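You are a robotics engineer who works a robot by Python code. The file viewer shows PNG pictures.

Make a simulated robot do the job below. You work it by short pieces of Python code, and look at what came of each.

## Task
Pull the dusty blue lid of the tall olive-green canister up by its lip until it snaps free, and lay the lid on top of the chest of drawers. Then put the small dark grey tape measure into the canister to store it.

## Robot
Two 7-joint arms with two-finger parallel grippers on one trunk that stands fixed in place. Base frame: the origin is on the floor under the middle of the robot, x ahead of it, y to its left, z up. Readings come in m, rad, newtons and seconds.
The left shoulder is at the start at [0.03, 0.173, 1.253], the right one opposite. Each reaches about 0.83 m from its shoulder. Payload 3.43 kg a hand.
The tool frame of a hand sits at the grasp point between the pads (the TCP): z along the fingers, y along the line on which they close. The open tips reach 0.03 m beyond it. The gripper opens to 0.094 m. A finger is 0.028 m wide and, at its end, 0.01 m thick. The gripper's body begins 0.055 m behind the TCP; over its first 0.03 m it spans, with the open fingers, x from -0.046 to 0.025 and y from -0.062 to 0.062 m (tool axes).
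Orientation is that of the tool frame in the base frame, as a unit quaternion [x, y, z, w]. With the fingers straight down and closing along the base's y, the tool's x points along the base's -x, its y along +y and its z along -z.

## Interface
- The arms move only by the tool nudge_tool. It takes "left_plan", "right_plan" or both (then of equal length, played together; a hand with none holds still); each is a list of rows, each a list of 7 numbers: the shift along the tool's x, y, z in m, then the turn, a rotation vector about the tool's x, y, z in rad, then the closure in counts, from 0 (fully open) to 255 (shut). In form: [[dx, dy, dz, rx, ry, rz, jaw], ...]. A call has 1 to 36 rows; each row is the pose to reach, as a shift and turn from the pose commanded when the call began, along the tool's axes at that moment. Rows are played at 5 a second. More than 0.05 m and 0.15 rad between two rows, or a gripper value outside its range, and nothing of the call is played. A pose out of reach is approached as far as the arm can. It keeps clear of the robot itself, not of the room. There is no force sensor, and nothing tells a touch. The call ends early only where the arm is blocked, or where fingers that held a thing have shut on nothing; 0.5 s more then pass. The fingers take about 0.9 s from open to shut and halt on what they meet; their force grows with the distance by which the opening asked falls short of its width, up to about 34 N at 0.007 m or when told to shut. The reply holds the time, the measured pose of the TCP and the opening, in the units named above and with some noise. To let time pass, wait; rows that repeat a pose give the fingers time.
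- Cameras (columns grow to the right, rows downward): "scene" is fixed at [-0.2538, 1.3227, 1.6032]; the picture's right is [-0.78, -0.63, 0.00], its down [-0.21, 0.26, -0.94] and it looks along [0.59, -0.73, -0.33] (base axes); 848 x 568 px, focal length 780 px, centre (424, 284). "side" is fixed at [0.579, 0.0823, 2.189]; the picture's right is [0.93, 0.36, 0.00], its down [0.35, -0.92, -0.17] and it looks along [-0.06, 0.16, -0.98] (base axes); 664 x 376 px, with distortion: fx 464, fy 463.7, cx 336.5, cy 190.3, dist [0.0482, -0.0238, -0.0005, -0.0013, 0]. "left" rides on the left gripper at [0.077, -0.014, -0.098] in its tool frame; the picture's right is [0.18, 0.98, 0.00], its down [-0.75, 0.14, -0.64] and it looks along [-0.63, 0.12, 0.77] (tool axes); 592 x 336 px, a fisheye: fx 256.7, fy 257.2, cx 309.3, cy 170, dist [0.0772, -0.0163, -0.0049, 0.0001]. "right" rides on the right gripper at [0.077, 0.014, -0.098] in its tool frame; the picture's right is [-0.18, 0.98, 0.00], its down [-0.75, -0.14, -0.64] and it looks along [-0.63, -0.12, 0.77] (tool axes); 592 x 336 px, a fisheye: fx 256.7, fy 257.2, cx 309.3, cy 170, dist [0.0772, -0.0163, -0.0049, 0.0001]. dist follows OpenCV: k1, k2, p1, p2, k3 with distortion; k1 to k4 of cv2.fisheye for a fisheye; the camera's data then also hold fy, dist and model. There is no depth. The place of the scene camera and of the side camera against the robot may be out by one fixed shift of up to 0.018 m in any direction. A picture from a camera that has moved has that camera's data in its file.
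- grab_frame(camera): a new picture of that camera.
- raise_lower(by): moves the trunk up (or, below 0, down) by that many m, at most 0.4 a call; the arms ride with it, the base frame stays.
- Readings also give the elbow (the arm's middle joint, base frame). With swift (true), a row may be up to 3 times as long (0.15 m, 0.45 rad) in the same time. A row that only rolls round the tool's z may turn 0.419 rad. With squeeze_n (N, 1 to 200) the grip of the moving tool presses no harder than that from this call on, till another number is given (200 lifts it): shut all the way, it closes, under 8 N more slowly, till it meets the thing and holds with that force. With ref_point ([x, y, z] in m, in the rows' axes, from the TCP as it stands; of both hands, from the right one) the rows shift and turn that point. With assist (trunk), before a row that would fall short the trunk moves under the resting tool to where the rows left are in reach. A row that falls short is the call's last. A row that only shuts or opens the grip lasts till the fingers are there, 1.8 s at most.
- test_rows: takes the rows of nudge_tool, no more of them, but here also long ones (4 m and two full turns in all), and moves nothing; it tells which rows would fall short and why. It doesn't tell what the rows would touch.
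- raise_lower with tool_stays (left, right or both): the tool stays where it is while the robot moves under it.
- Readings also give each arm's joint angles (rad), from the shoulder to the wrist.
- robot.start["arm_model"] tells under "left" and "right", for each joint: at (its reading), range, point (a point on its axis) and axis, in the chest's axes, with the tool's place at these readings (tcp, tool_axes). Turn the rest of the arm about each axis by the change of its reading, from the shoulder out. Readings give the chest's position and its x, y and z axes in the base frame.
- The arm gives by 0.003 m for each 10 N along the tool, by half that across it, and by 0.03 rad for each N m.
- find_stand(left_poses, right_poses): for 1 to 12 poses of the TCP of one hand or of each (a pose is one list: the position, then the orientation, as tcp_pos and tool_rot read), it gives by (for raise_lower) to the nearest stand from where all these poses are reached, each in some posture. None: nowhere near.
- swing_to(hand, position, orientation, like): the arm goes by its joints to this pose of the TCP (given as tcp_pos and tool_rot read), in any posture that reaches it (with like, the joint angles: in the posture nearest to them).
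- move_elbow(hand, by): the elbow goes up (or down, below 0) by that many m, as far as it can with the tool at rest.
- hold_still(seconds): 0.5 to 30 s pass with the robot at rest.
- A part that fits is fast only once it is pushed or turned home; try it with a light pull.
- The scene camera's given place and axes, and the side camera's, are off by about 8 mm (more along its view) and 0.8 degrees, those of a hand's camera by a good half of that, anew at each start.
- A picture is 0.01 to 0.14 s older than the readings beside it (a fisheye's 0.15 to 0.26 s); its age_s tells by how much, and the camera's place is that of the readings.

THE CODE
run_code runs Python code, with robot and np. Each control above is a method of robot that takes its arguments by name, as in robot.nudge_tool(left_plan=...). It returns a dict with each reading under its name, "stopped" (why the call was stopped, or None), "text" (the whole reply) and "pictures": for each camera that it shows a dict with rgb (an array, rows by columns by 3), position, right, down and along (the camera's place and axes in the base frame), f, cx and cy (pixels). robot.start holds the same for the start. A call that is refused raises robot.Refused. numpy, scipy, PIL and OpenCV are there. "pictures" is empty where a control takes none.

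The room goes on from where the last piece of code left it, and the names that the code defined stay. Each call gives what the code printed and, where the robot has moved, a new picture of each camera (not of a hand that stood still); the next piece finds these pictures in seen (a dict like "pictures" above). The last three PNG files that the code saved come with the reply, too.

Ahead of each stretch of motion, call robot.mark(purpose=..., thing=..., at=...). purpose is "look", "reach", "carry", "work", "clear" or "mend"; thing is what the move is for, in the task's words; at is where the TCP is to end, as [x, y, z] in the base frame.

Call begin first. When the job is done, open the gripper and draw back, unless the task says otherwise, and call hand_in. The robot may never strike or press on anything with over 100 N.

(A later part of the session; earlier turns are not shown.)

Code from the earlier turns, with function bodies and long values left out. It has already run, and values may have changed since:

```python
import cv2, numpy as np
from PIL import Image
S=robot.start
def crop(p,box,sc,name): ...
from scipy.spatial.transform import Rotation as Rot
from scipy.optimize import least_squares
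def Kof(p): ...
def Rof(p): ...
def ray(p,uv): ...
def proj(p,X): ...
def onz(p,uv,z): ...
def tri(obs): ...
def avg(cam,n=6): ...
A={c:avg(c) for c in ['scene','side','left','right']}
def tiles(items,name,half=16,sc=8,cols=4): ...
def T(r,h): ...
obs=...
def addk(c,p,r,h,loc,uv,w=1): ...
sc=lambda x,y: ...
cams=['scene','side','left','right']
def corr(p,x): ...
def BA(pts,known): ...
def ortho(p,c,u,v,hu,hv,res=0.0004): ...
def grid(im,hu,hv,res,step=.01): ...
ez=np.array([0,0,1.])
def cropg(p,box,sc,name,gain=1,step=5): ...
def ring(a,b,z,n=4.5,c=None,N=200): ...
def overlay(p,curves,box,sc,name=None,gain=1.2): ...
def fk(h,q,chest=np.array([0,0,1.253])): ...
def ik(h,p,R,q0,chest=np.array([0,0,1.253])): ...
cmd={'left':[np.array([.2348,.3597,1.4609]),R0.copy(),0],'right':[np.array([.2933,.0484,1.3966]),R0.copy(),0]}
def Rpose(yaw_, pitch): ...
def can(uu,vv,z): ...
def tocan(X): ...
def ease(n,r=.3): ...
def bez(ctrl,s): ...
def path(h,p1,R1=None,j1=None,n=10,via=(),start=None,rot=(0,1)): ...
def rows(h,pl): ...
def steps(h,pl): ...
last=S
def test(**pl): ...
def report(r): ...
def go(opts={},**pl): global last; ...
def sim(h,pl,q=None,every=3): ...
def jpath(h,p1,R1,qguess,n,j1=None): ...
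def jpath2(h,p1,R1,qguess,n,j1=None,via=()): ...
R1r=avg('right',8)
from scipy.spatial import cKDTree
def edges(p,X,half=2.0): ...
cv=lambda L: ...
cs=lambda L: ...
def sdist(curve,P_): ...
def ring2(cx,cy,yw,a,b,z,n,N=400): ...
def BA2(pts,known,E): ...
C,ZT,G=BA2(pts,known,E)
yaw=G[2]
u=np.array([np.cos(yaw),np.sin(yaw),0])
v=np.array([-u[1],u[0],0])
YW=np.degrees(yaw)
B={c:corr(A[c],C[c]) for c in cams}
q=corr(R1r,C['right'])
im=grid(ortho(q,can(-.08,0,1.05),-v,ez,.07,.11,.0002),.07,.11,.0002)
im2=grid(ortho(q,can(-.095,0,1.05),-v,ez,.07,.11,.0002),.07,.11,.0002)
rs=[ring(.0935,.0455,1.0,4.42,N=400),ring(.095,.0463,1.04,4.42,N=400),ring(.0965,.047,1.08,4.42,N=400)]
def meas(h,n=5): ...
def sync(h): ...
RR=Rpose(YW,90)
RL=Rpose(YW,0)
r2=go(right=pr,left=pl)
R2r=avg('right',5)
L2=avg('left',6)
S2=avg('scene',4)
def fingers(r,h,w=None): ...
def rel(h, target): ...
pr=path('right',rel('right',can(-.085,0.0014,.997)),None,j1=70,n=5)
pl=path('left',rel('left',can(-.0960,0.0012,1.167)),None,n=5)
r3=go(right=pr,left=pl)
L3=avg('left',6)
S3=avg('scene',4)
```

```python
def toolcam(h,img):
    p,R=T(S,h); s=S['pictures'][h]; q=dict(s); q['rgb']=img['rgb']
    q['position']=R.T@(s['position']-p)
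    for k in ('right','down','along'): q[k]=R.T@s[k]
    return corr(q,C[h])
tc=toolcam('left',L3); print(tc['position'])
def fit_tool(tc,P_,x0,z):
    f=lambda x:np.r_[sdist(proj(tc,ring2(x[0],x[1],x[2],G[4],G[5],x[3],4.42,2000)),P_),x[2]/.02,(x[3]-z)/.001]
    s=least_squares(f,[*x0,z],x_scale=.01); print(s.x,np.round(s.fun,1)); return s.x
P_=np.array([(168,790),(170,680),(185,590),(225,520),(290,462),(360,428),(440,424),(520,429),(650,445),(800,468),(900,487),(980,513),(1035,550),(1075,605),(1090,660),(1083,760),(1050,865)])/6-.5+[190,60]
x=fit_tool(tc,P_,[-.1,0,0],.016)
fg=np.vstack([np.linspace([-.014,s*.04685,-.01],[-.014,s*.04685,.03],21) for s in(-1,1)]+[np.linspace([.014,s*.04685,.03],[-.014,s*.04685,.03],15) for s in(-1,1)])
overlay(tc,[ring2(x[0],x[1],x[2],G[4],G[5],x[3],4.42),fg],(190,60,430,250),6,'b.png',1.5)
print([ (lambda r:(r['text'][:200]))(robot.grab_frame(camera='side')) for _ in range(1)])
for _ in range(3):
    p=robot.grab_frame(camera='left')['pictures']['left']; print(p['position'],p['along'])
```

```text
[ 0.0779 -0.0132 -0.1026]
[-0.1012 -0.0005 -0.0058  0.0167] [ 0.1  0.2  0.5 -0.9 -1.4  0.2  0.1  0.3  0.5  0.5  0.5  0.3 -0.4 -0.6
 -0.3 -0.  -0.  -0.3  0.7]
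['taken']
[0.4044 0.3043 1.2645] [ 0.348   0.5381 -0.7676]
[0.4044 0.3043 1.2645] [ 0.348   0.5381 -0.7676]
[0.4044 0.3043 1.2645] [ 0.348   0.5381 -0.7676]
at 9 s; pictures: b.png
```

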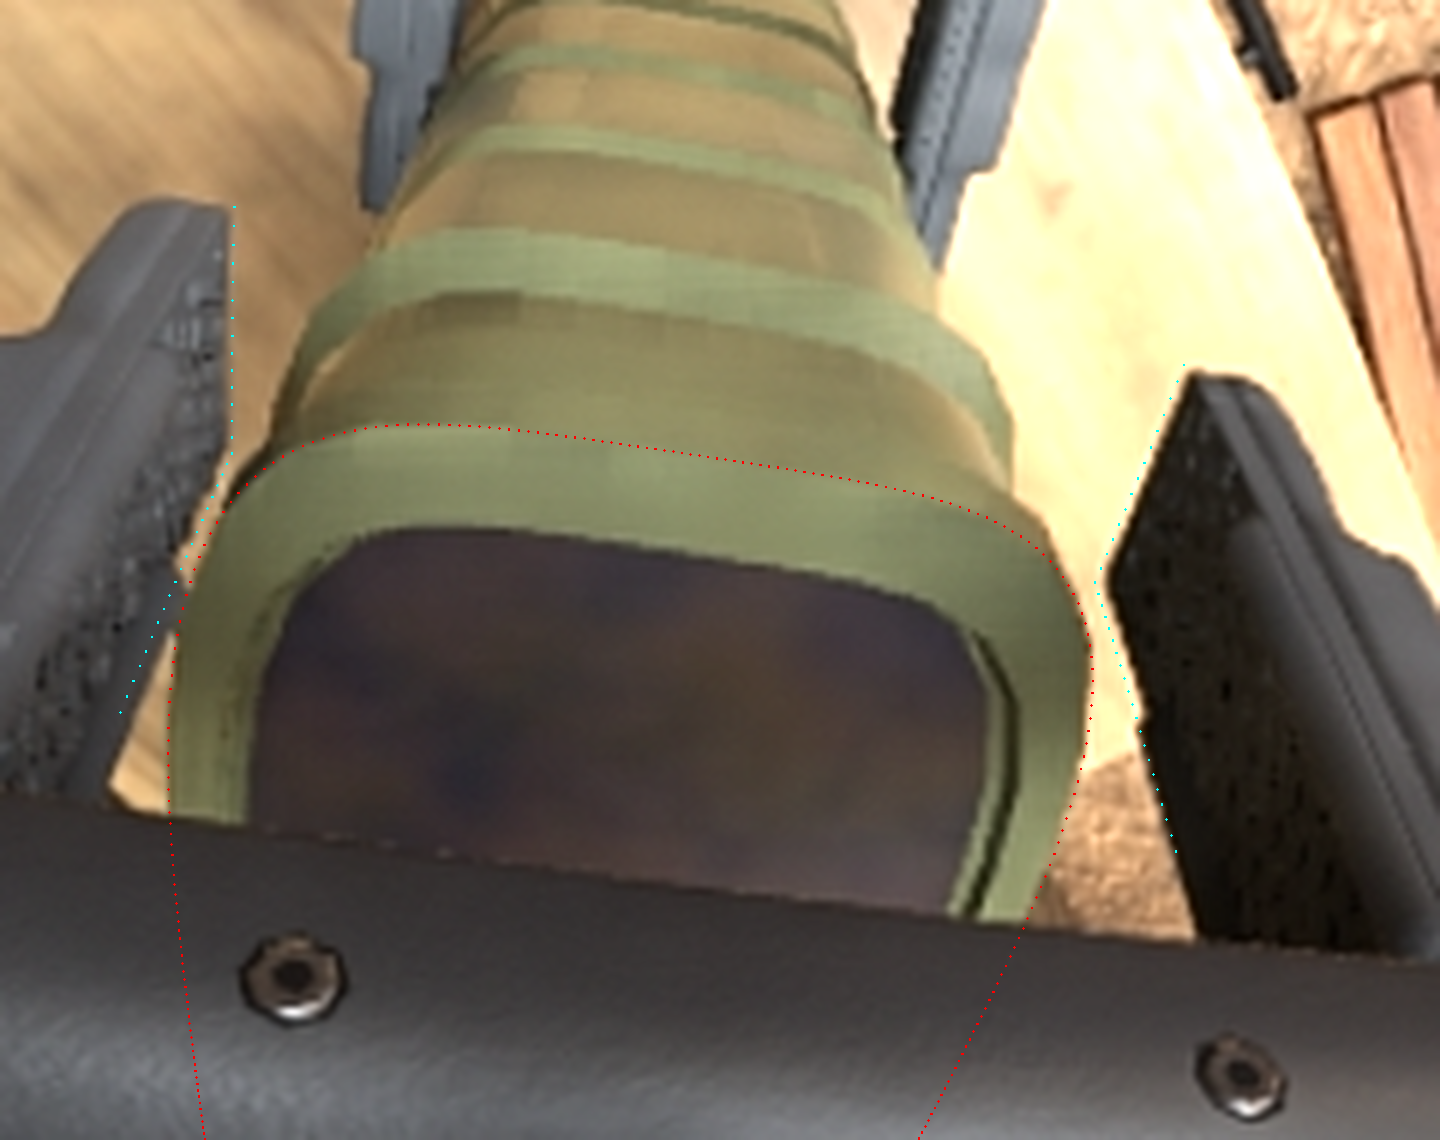

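```python
p,R,_=cmd['left']
pl=path('left',p+R@np.array([-.008,-.001,0]),None,n=3)
pl+=[[pl[-1][0],R,60]]
robot.mark(purpose='reach',thing='lip of the dusty blue lid',at=list(map(float,pl[-1][0])))
r4=go(left=pl)
L4=avg('left',5); S4=avg('scene',3); tc=toolcam('left',L4)
overlay(tc,[ring2(x[0]+.008,x[1]+.001,x[2],G[4],G[5],x[3],4.42)],(190,60,430,250),6,'b.png',1.5)
overlay(corr(S4,C['scene']),[ring(G[4],G[5],G[6],4.42)],(320,240,520,480),5,'c.png',1.2)
```

```text
t 10.6 stopped None chest [0.0001, 0.0006, 1.2516]
left [0.4523 0.3741 1.1667] can [-0.0887  0.0001  1.1667] err mm [ 1.2 -0.2  0. ] rot [0.    0.    0.003] w 0.0908 q [0.827, 0.499, 0.677, 1.606, -0.717, 1.157, 0.892] elb [0.1693, 0.3737, 1.4638]
right [0.4545 0.3752 0.9996] can [-0.0864 -0.0007  0.9996] err mm [-1.  -0.9  1.3] rot [ 0.003 -0.01  -0.001] w 0.0858 q [-1.016, 1.789, -0.298, 1.183, 0.236, -1.1, 0.007] elb [0.1998, 0.1022, 1.2412]
at 11 s; pictures: scene, right, left, side, b.png, c.png
```

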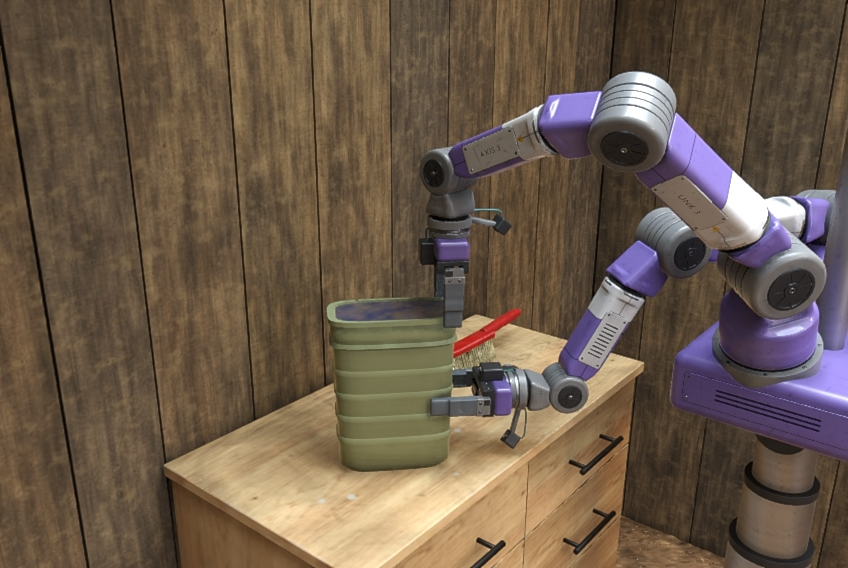

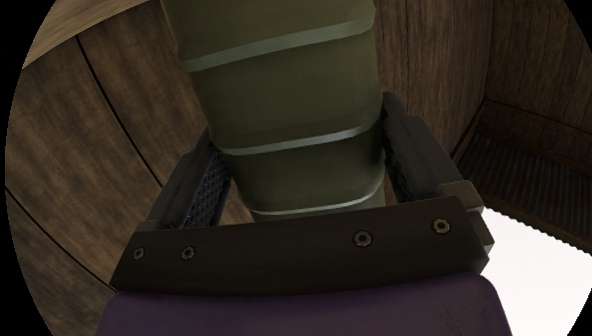

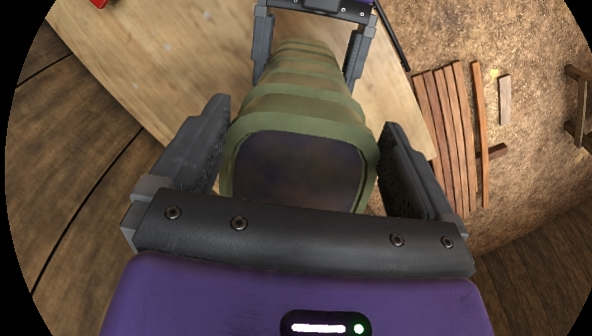

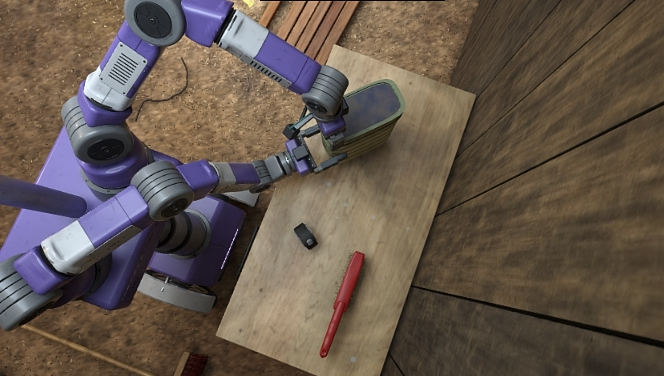

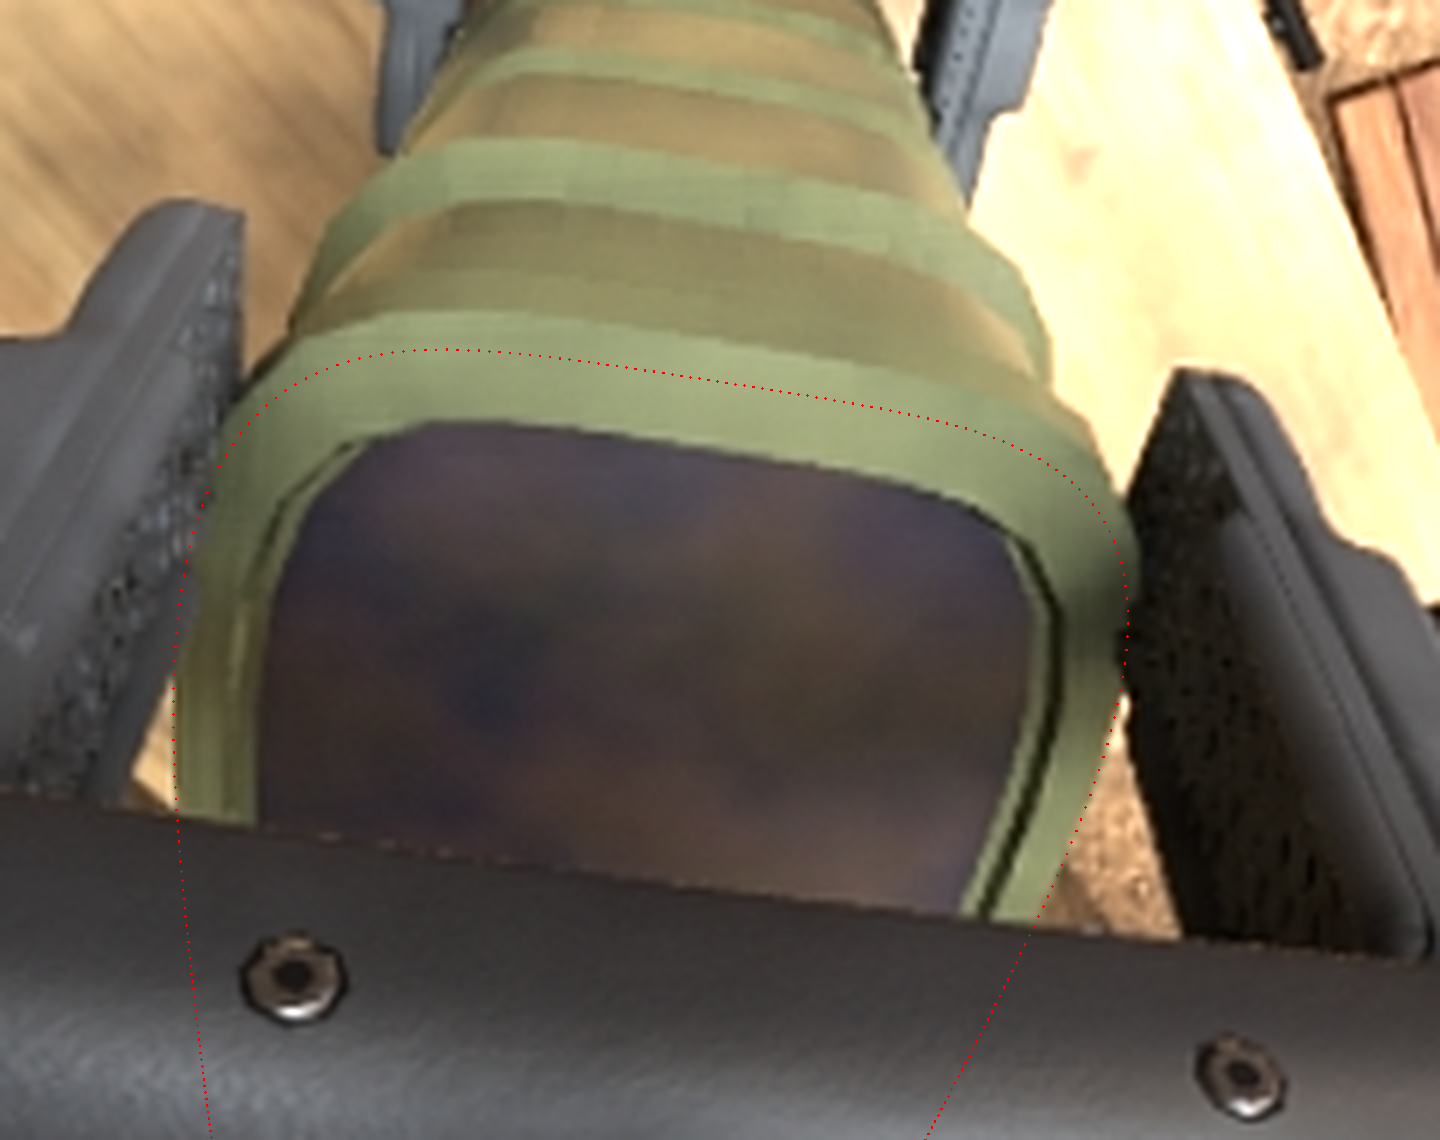

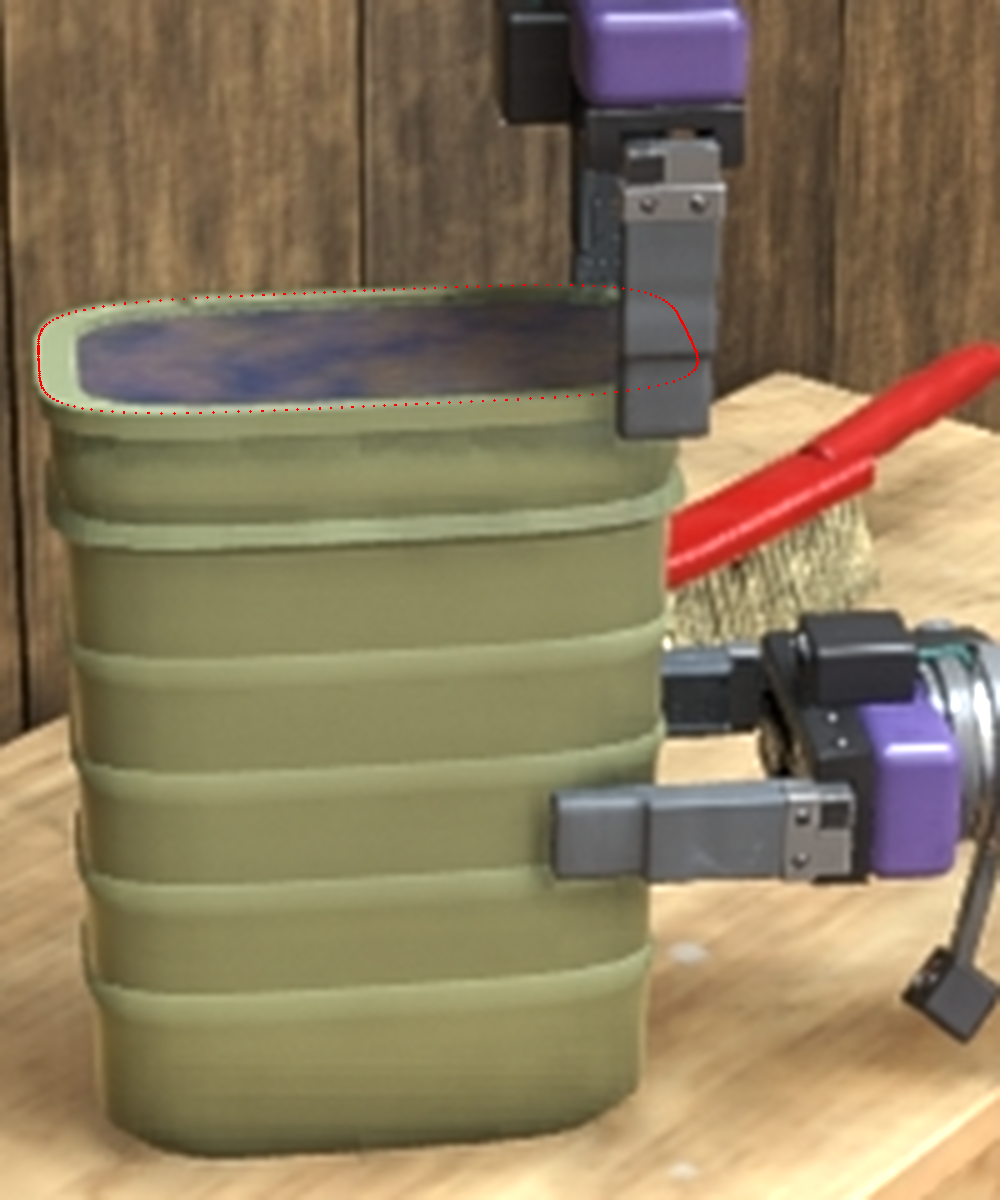

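```python
pl=path('left',cmd['left'][0]+[0,0,.025],None,n=8)
robot.mark(purpose='work',thing='dusty blue lid',at=list(map(float,pl[-1][0])))
r5=go(left=pl)
L5=avg('left',4); S5=avg('scene',3); tc=toolcam('left',L5)
overlay(tc,[ring2(x[0]+.008,x[1]+.001,x[2],G[4],G[5],x[3],4.42)],(190,60,430,250),6,'b.png',1.5)
overlay(corr(S5,C['scene']),[ring(G[4],G[5],G[6],4.42)],(310,230,520,480),5,'c.png',1.2)
```

```text
t 12.5 stopped None chest [0.0001, 0.0005, 1.2516]
left [0.4521 0.3738 1.1921] can [-0.089   0.0001  1.1921] err mm [ 1.  -0.5  0.4] rot [0.    0.    0.001] w 0.0908 q [0.817, 0.464, 0.688, 1.574, -0.682, 1.213, 0.869] elb [0.161, 0.3692, 1.4719]
right [0.4539 0.3767 0.9986] can [-0.0857  0.0008  0.9986] err mm [-1.6  0.6  0.3] rot [ 0.003 -0.01   0.002] w 0.0858 q [-1.014, 1.787, -0.297, 1.183, 0.236, -1.098, 0.007] elb [0.1998, 0.1022, 1.2412]
at 13 s; pictures: scene, right, left, side, b.png, c.png
```

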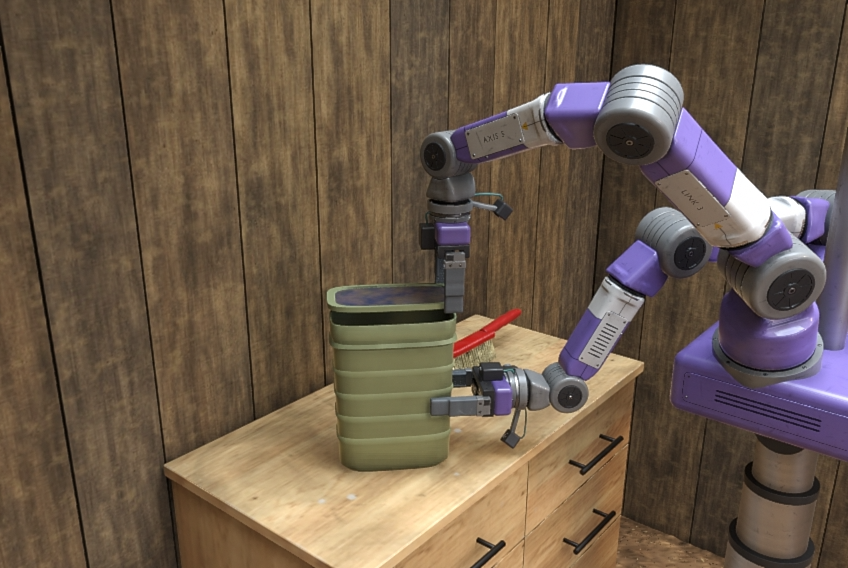

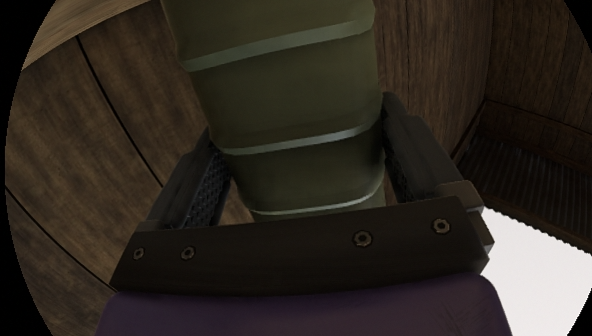

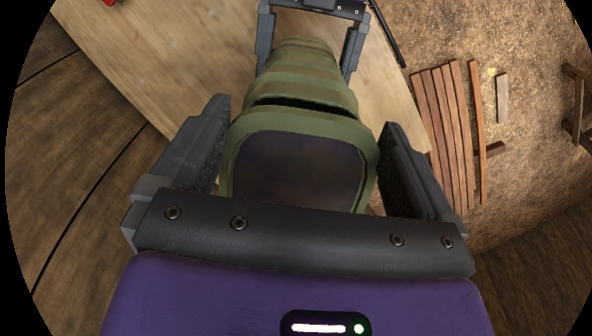

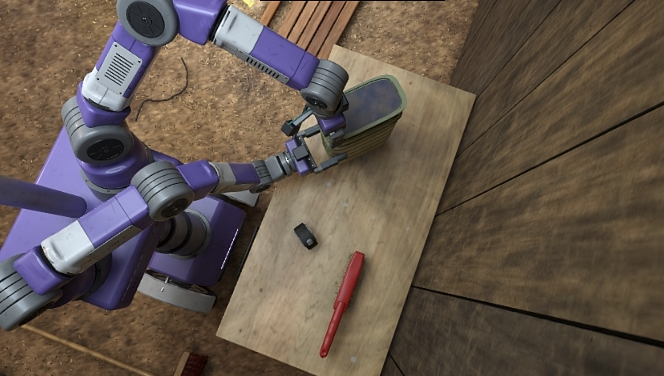

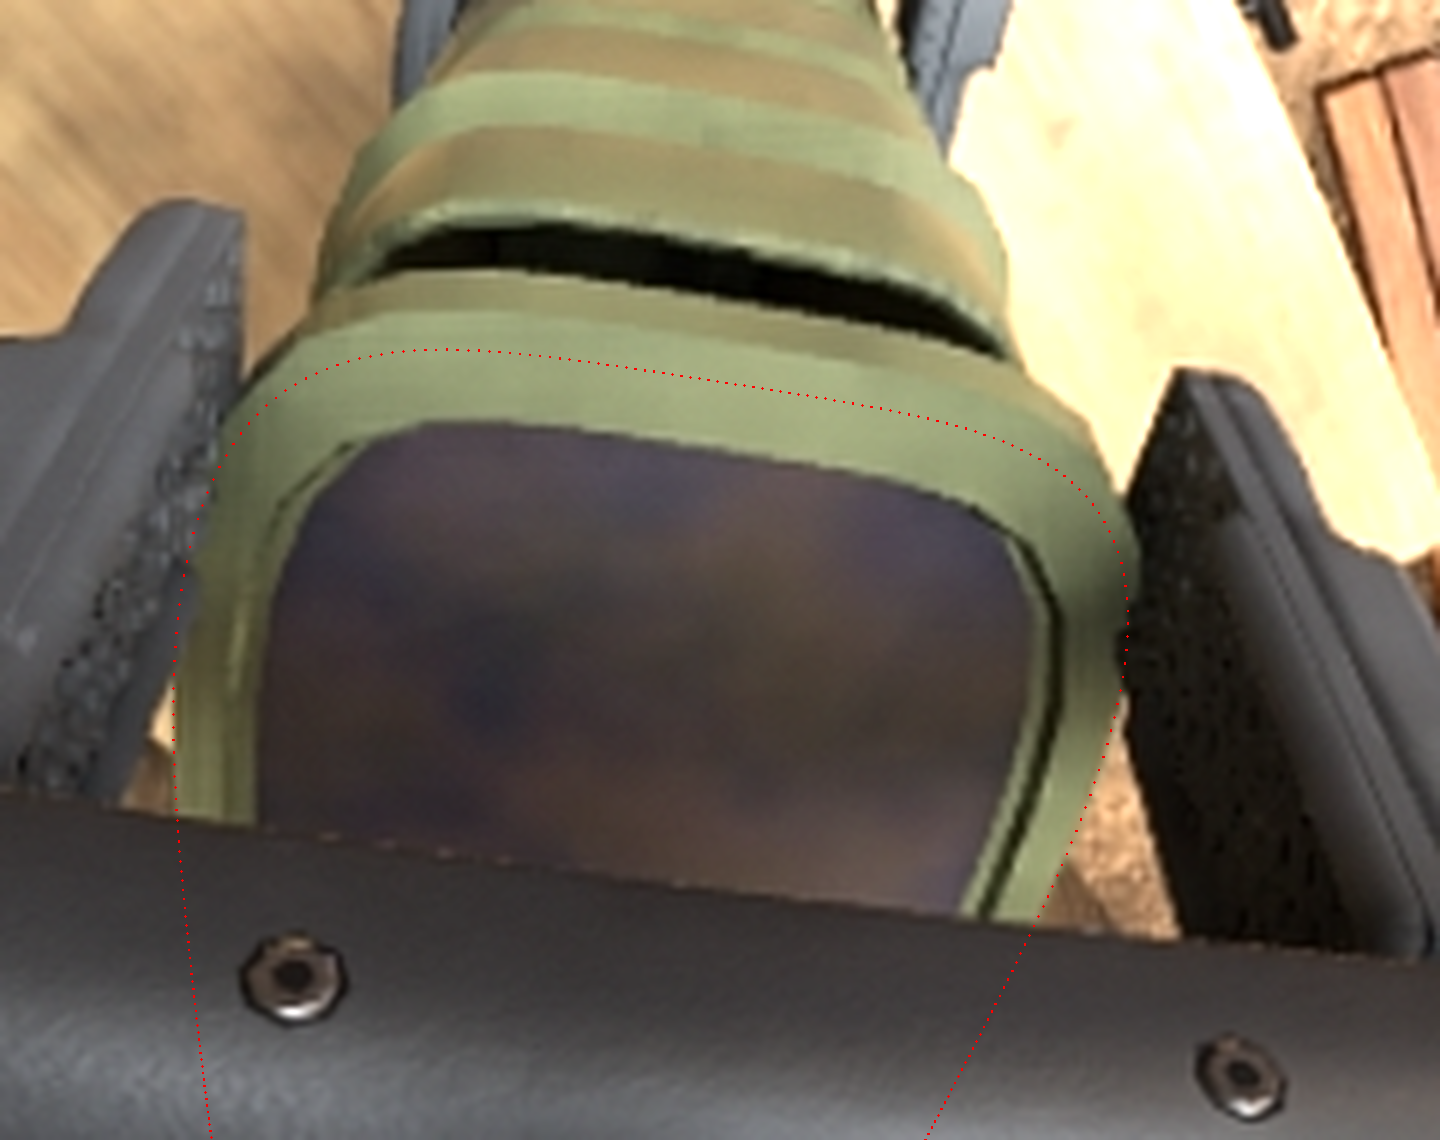

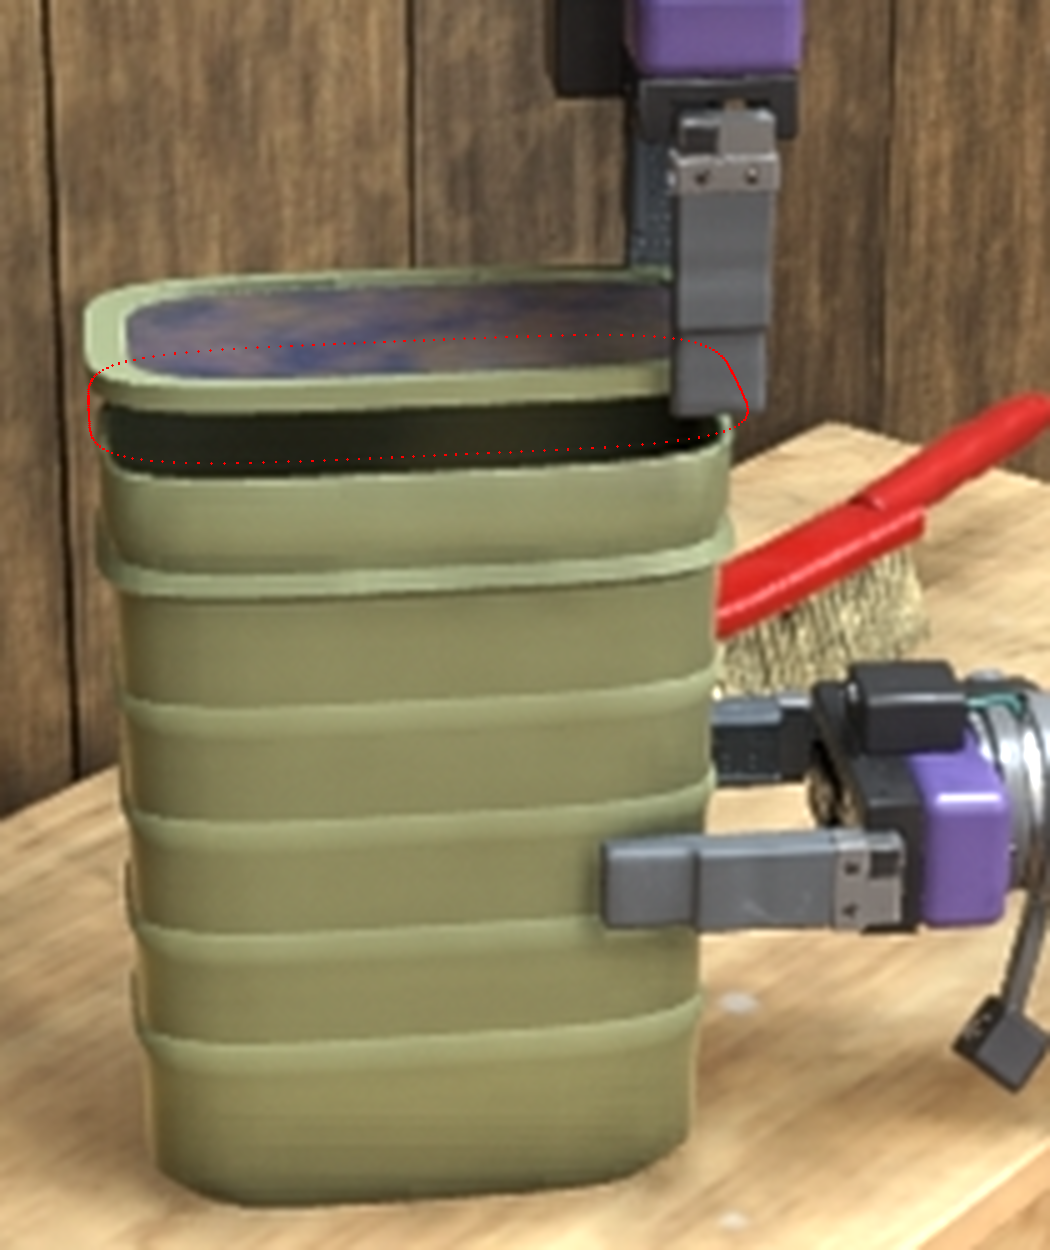

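```python
def box(x0,x1,y0,y1,z0,z1,n=5): return np.array(np.meshgrid(np.linspace(x0,x1,n),np.linspace(y0,y1,n),np.linspace(z0,z1,n))).reshape(3,-1).T
def handpts(w=.094,h='left'):
    s=-1 if h=='left' else 1
    return np.vstack([box(-.014,.014,w/2,w/2+.015,-.055,.03),box(-.014,.014,-w/2-.015,-w/2,-.055,.03),box(-.027,.027,-.052,.052,-.11,-.055),box(-.046,-.025,-.016,.016,-.1,-.065),box(.066,.103,s*.014-.016,s*.014+.016,-.125,-.088),box(-.04,.04,-.06,.06,-.245,-.135)])
canpts=np.vstack([ring(.0905+(z-.88)*.04+.001,.0435+(z-.88)*.024+.001,z,4.42,N=120) for z in np.arange(.88,1.1471,.003)])
ctree=cKDTree(canpts)
def clear(pl,pts_): return np.round([ctree.query(p+pts_@R.T)[0].min()*1000 for p,R,_ in pl]).astype(int)
lidpts=np.vstack([ring2(-.0905,0,0,G[4]*k,G[5]*k,.029,4.42,100) for k in (1,.8,.6,.4,.2)])
LP=np.array([.393,.572,.9095]); RLp=Rpose(20,0)
off=cmd['left'][0]-np.array(last['left_tcp_pos']); p0=cmd['left'][0]
N=22
pl=path('left',LP+off+[0,0,.012],RLp,n=N,via=[p0+[-.03,.06,.03],[.385,.585,1.24],[.39,.58,1.2],[.392,.572,1.1]],rot=(0.05,.5))
print('lid',clear(pl,lidpts)); print('hand',clear(pl,handpts())); print(np.array([p[0] for p in pl]))
pR,RR_,_=cmd['right']
st=[pR,RR_,0]
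pr=[st]*4+path('right',[.50,-.12,1.11],Rpose(8,80),n=N-4,start=st,via=[pR-.11*u,pR-.15*u+[0,0,.03],[.45,.05,1.11]],rot=(.14,1))
print('right',clear(pr,handpts(h='right'))); print(np.array([tocan(p[0]) for p in pr]))
test(left=pl,right=pr); sim('left',pl); sim('right',pr)
# tape measure
cs_=np.array([(222,312),(360,200),(610,540),(468,642)])/16-.5+[280,210]
for z in (ZT,ZT+.03): print(onz(B['side'],cs_,z))
print(onz(B['scene'],np.array([(188,505),(355,680),(528,660)])/12-.5+[480,350],ZT))
print('button',tri([(B['scene'],np.array([325,178])/12-.5+[480,350]),(B['side'],np.array([476,508])/16-.5+[280,210])]))
```

```text
lid [17 20 25 31 35 39 39 36 33 32 34 39 42 43 44 44 45 46 46 47 47 47]
hand [16 20 24 33 41 38 38 40 47 56 64 68 69 69 69 59 59 59 58 58 58 58]
[[0.4498 0.377  1.193 ]
 [0.4461 0.385  1.1965]
 [0.4406 0.3985 1.2013]
 [0.4339 0.4167 1.2066]
 [0.4264 0.439  1.2114]
 [0.4187 0.4639 1.2147]
 [0.4111 0.4901 1.2155]
 [0.4041 0.5162 1.2119]
 [0.3981 0.5403 1.2011]
 [0.394  0.5579 1.181 ]
 [0.3922 0.5672 1.1555]
 [0.3915 0.5714 1.1286]
 [0.3913 0.5731 1.1014]
 [0.3914 0.5735 1.0741]
 [0.3916 0.5734 1.0469]
 [0.3917 0.5731 1.0196]
 [0.3919 0.5728 0.9933]
 [0.3919 0.5726 0.9693]
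 [0.392  0.5725 0.9492]
 [0.392  0.5725 0.9339]
 [0.392  0.5725 0.9243]
 [0.392  0.5725 0.9211]]
right [  1   1   1   1   2   3  15  40  66  88 108 129 154 183 215 249 284 320
 353 378 395 401]
[[-0.0851 -0.0008  0.9983]
 [-0.0851 -0.0008  0.9983]
 [-0.0851 -0.0008  0.9983]
 [-0.0851 -0.0008  0.9983]
 [-0.0907 -0.0008  0.9983]
 [-0.107  -0.0009  0.9988]
 [-0.1326 -0.0022  1.001 ]
 [-0.1643 -0.0084  1.0071]
 [-0.1963 -0.0241  1.0178]
 [-0.2238 -0.048   1.0305]
 [-0.2471 -0.0762  1.0431]
 [-0.2678 -0.1066  1.055 ]
 [-0.287  -0.1384  1.066 ]
 [-0.3053 -0.171   1.0761]
 [-0.323  -0.2041  1.0851]
 [-0.3406 -0.2377  1.093 ]
 [-0.3582 -0.2715  1.0997]
 [-0.3754 -0.3043  1.1048]
 [-0.3908 -0.3332  1.108 ]
 [-0.4032 -0.3557  1.1096]
 [-0.4113 -0.3699  1.11  ]
 [-0.4141 -0.3747  1.11  ]]
left steps [0.027 0.06 ]
right steps [0.039 0.057]
every row is in reach
0 [ 0.82  0.46  0.69  1.57 -0.68  1.22  0.86] err 0.0 elb [0.16 0.37 1.48] wr [0.45 0.38 1.4 ]
3 [ 0.91  0.43  0.7   1.53 -0.64  1.25  0.69] err 0.0 elb [0.14 0.38 1.48] wr [0.43 0.42 1.41]
6 [ 1.05  0.45  0.72  1.38 -0.63  1.31  0.32] err 0.0 elb [0.13 0.39 1.47] wr [0.41 0.49 1.42]
9 [ 1.14  0.57  0.71  1.24 -0.68  1.31 -0.  ] err 0.0 elb [0.13 0.42 1.44] wr [0.39 0.56 1.39]
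12 [ 1.17  0.69  0.67  1.27 -0.76  1.17 -0.05] err 0.0 elb [0.14 0.44 1.4 ] wr [0.39 0.57 1.31]
15 [ 1.16  0.83  0.61  1.28 -0.83  1.03 -0.01] err 0.0 elb [0.15 0.46 1.36] wr [0.39 0.57 1.22]
18 [ 1.15  0.97  0.56  1.23 -0.89  0.93  0.01] err 0.0 elb [0.16 0.46 1.31] wr [0.39 0.57 1.15]
21 [ 1.14  1.03  0.54  1.19 -0.91  0.9   0.01] err 0.0 elb [0.17 0.46 1.29] wr [0.39 0.57 1.13]
0 [-1.01  1.78 -0.3   1.2   0.23 -1.09  0.01] err 0.0 elb [0.2  0.1  1.25] wr [0.31 0.23 1.  ]
3 [-1.01  1.78 -0.3   1.2   0.23 -1.09  0.01] err 0.0 elb [0.2  0.1  1.25] wr [0.31 0.23 1.  ]
6 [-1.06  1.7  -0.29  1.46  0.23 -1.26  0.05] err 0.0 elb [0.19 0.11 1.27] wr [0.28 0.19 1.  ]
9 [-1.08  1.52 -0.28  1.93  0.3  -1.51  0.1 ] err 0.0 elb [0.19 0.1  1.33] wr [0.24 0.11 1.04]
12 [-1.    1.35 -0.36  2.22  0.31 -1.59  0.18] err 0.0 elb [0.21 0.06 1.38] wr [0.24 0.03 1.08]
15 [-0.89  1.21 -0.52  2.38  0.22 -1.58  0.25] err 0.0 elb [0.24 0.02 1.41] wr [ 0.26 -0.05  1.12]
18 [-0.76  1.11 -0.7   2.42  0.08 -1.52  0.31] err 0.0 elb [ 0.26 -0.03  1.43] wr [ 0.29 -0.12  1.14]
21 [-0.69  1.09 -0.77  2.4   0.02 -1.48  0.33] err 0.0 elb [ 0.27 -0.06  1.43] wr [ 0.3  -0.15  1.15]
[[0.4408 0.1381 0.8773]
 [0.4563 0.1651 0.8773]
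 [0.519  0.1248 0.8773]
 [0.5021 0.0995 0.8773]]
[[0.4439 0.1367 0.9073]
 [0.4591 0.1631 0.9073]
 [0.5203 0.1237 0.9073]
 [0.5038 0.099  0.9073]]
[[0.5204 0.1215 0.8773]
 [0.4649 0.1558 0.8773]
 [0.447  0.1322 0.8773]]
button (array([0.4986, 0.1191, 0.943 ]), [array([-0.4, -0. ]), array([-0.3,  0.1])])
at 13 s; pictures: scene, side
```

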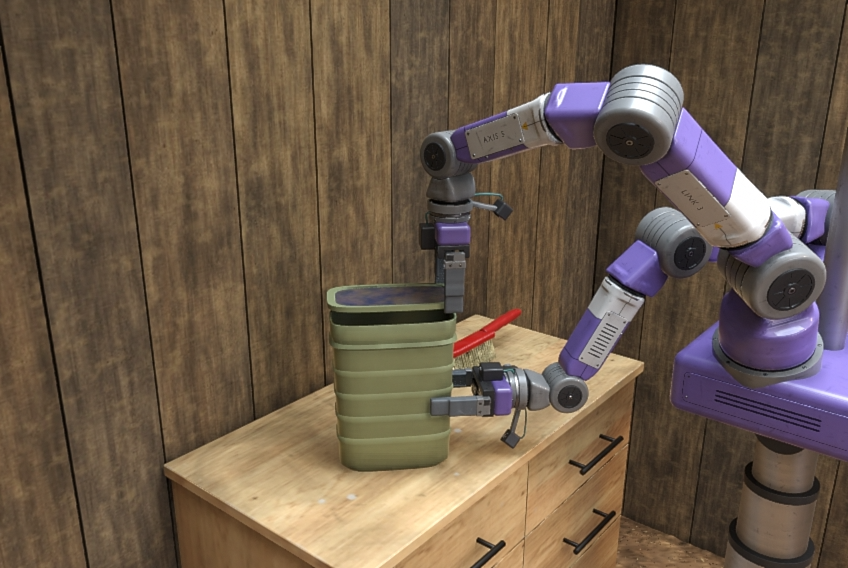

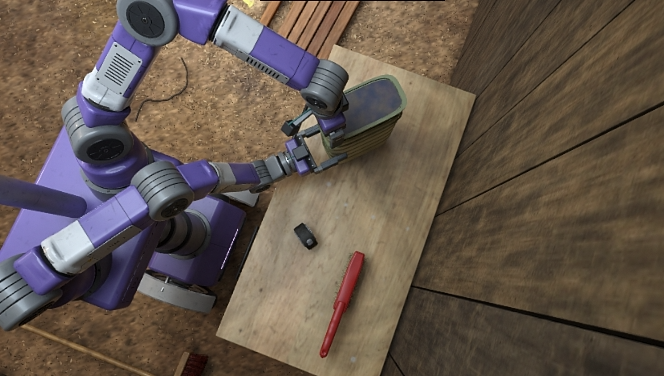

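```python
robot.mark(purpose='carry',thing='dusty blue lid',at=list(map(float,LP)))
r6=go(left=pl,right=pr)
L6=avg('left',4); S6=avg('scene',4); D6=avg('side',4); tc=toolcam('left',L6)
overlay(corr(S6,C['scene']),[fingers(r6,'left')],(230,400,470,560),6,'c.png',1.0)
tab=np.vstack([np.linspace(a,b,150) for a,b in [([.349,-.197,ZT],[.349,.699,ZT]),([.349,.699,ZT],[.797,.699,ZT])]])
overlay(corr(L6,C['left']),[tab],(0,0,592,336),2,'b.png',1.0)
overlay(corr(D6,C['side']),[ring(.1,.049,1.147,4.42)],(290,30,430,180),7,'a.png',1.2)
```

```text
t 17.4 stopped None chest [0.0003, 0.0007, 1.2519]
left [0.392  0.5732 0.9202] can [0.0141 0.181  0.9202] err mm [ 0.   0.7 -0.9] rot [-0.002 -0.    -0.005] w 0.0908 q [1.152, 1.044, 0.567, 1.187, -0.944, 0.911, 0.024] elb [0.1654, 0.4632, 1.2927]
right [ 0.4963 -0.1204  1.1089] can [-0.4169 -0.3723  1.1089] err mm [-3.7 -0.4 -1.1] rot [ 0.001 -0.     0.005] w 0.094 q [-0.698, 1.101, -0.773, 2.409, 0.031, -1.494, 0.347] elb [0.273, -0.0545, 1.4285]
at 17 s; pictures: scene, right, left, side, c.png, b.png, a.png
```

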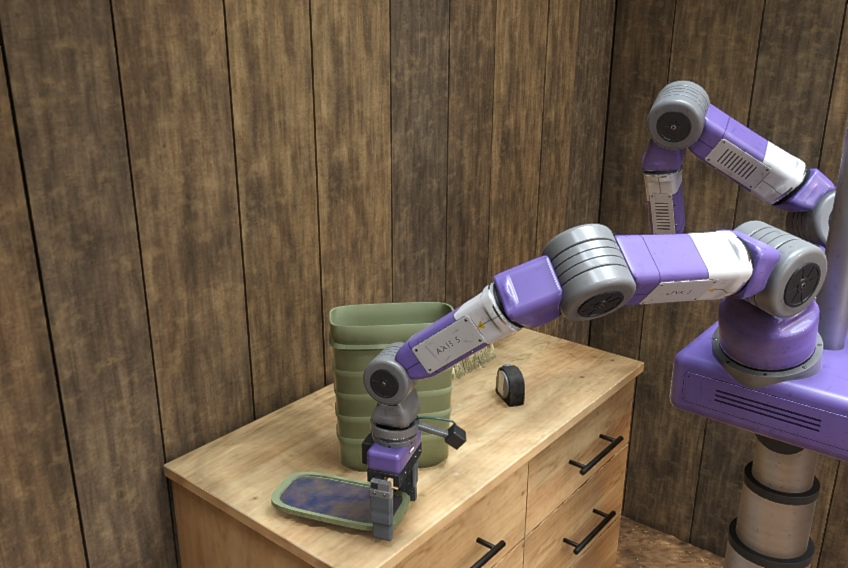

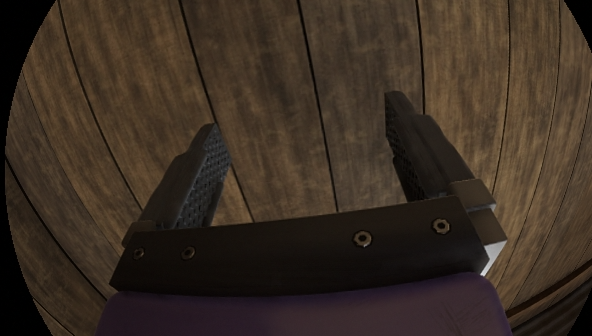

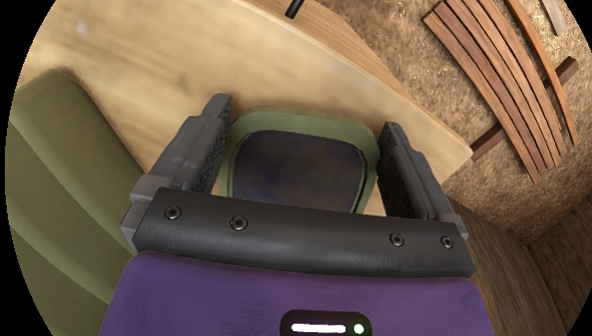

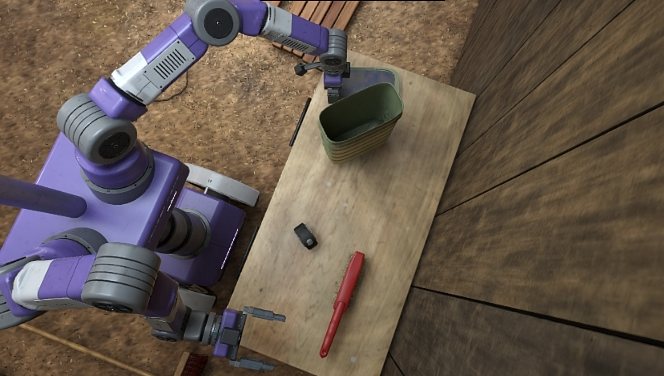

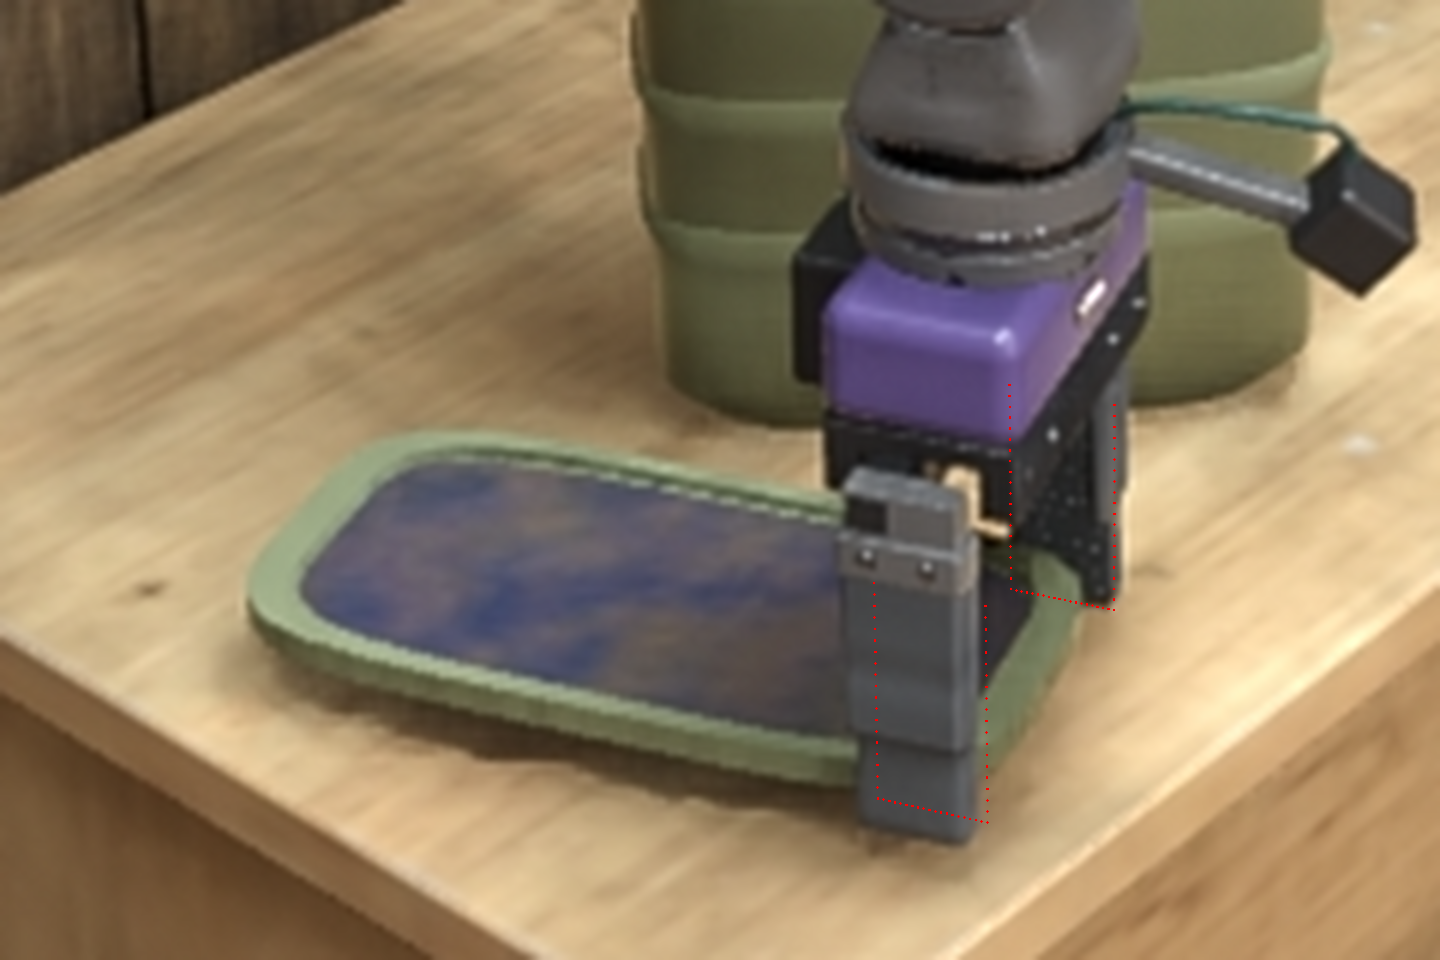

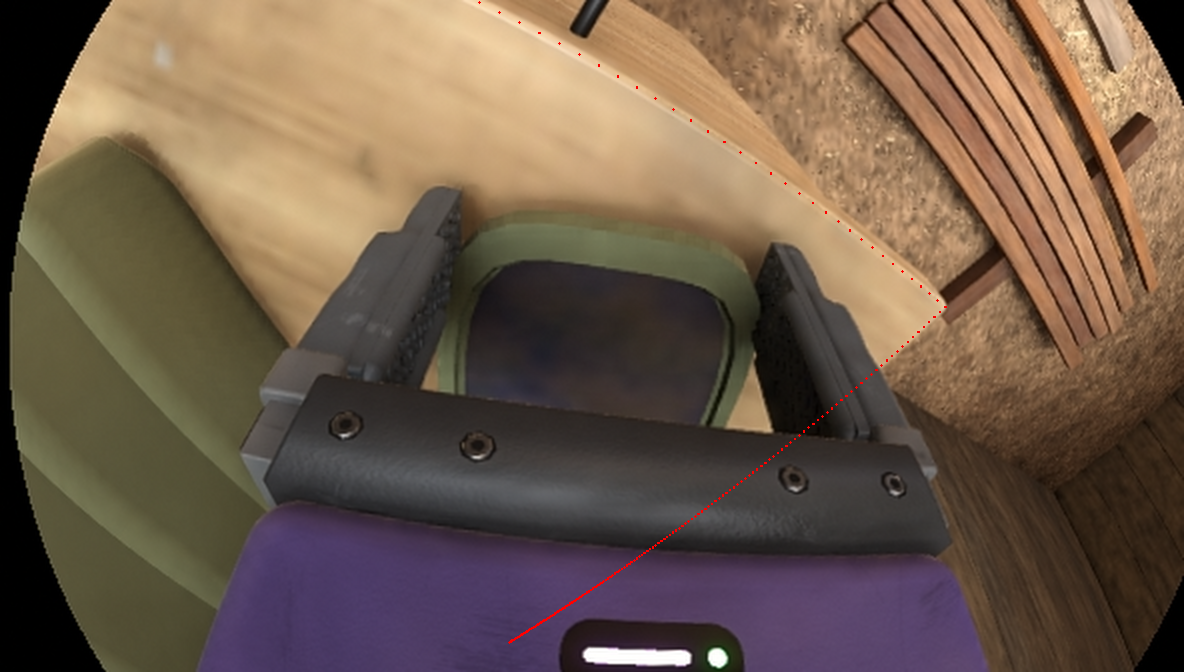

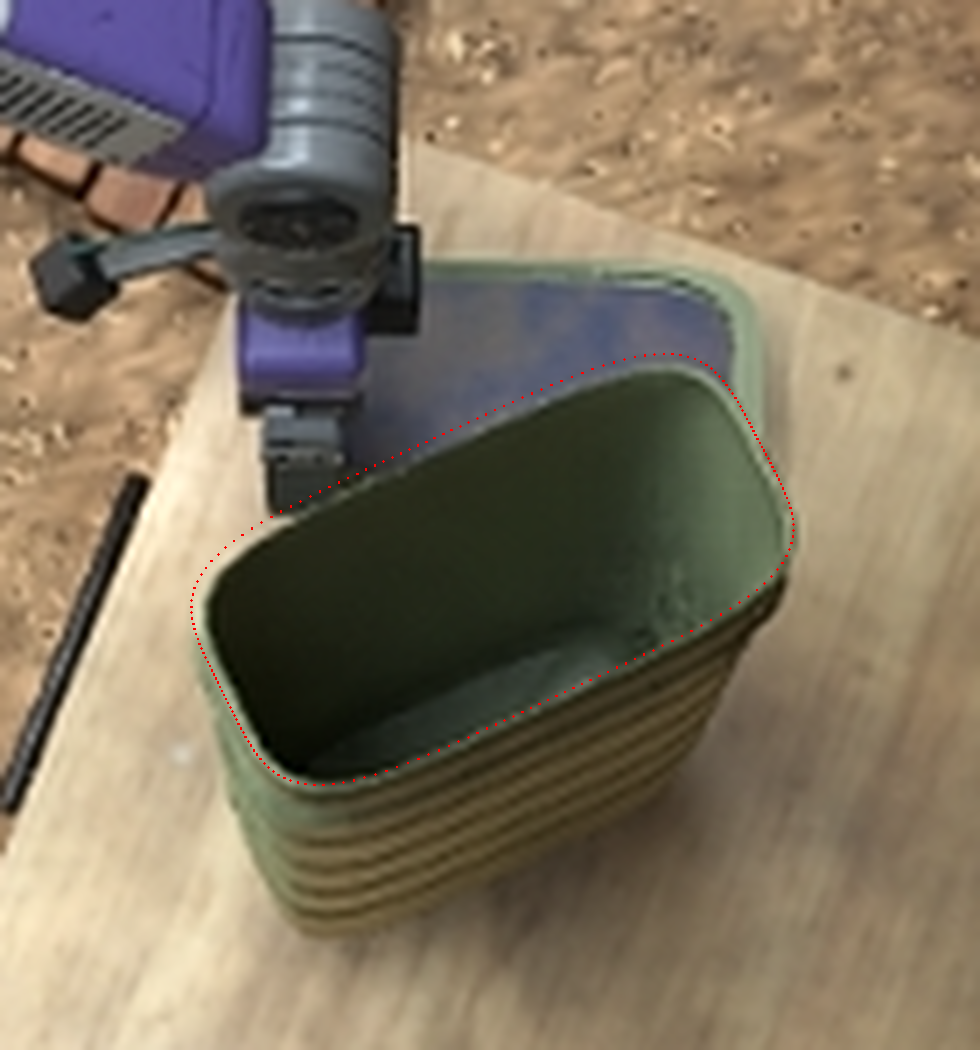

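```python
print(tri([(corr(L6,C['left']),(81,26.5)),(B['scene'],obs['d4']['scene']),(B['side'],obs['d4']['side']),(B['left'],obs['d4']['left'])]))
pl=path('left',cmd['left'][0]+[0,0,-.011],None,n=3)
pl+=[[pl[-1][0],pl[-1][1],0]]
robot.mark(purpose='carry',thing='dusty blue lid',at=list(map(float,pl[-1][0])))
r7=go(left=pl)
L7=avg('left',4); S7=avg('scene',4)
cropg(S7,(230,400,470,560),6,'c.png',1.0)
a=cropg(L6,(190,70,430,230),5,None,1.4); b=cropg(L7,(190,70,430,230),5,None,1.4)
Image.fromarray(np.vstack([np.array(a),np.array(b)])).save('b.png')
```

```text
(array([0.4033, 0.4092, 0.877 ]), [array([-1.4,  2.6]), array([-0. ,  0.2]), array([-0.1,  0.2]), array([ 0.3, -0.6])])
t 18.6 stopped None chest [0.0002, 0.0007, 1.2519]
left [0.3933 0.573  0.9104] can [0.0149 0.1799 0.9104] err mm [1.3 0.5 0.3] rot [0.002 0.    0.001] w 0.0942 q [1.147, 1.072, 0.56, 1.164, -0.948, 0.904, 0.01] elb [0.1703, 0.4638, 1.2838]
right [ 0.4963 -0.1201  1.1087] can [-0.4167 -0.3721  1.1087] err mm [-3.7 -0.1 -1.3] rot [ 0.001 -0.     0.005] w 0.094 q [-0.698, 1.103, -0.771, 2.409, 0.033, -1.496, 0.347] elb [0.273, -0.0545, 1.4285]
at 19 s; pictures: scene, left, side, c.png, b.png
```

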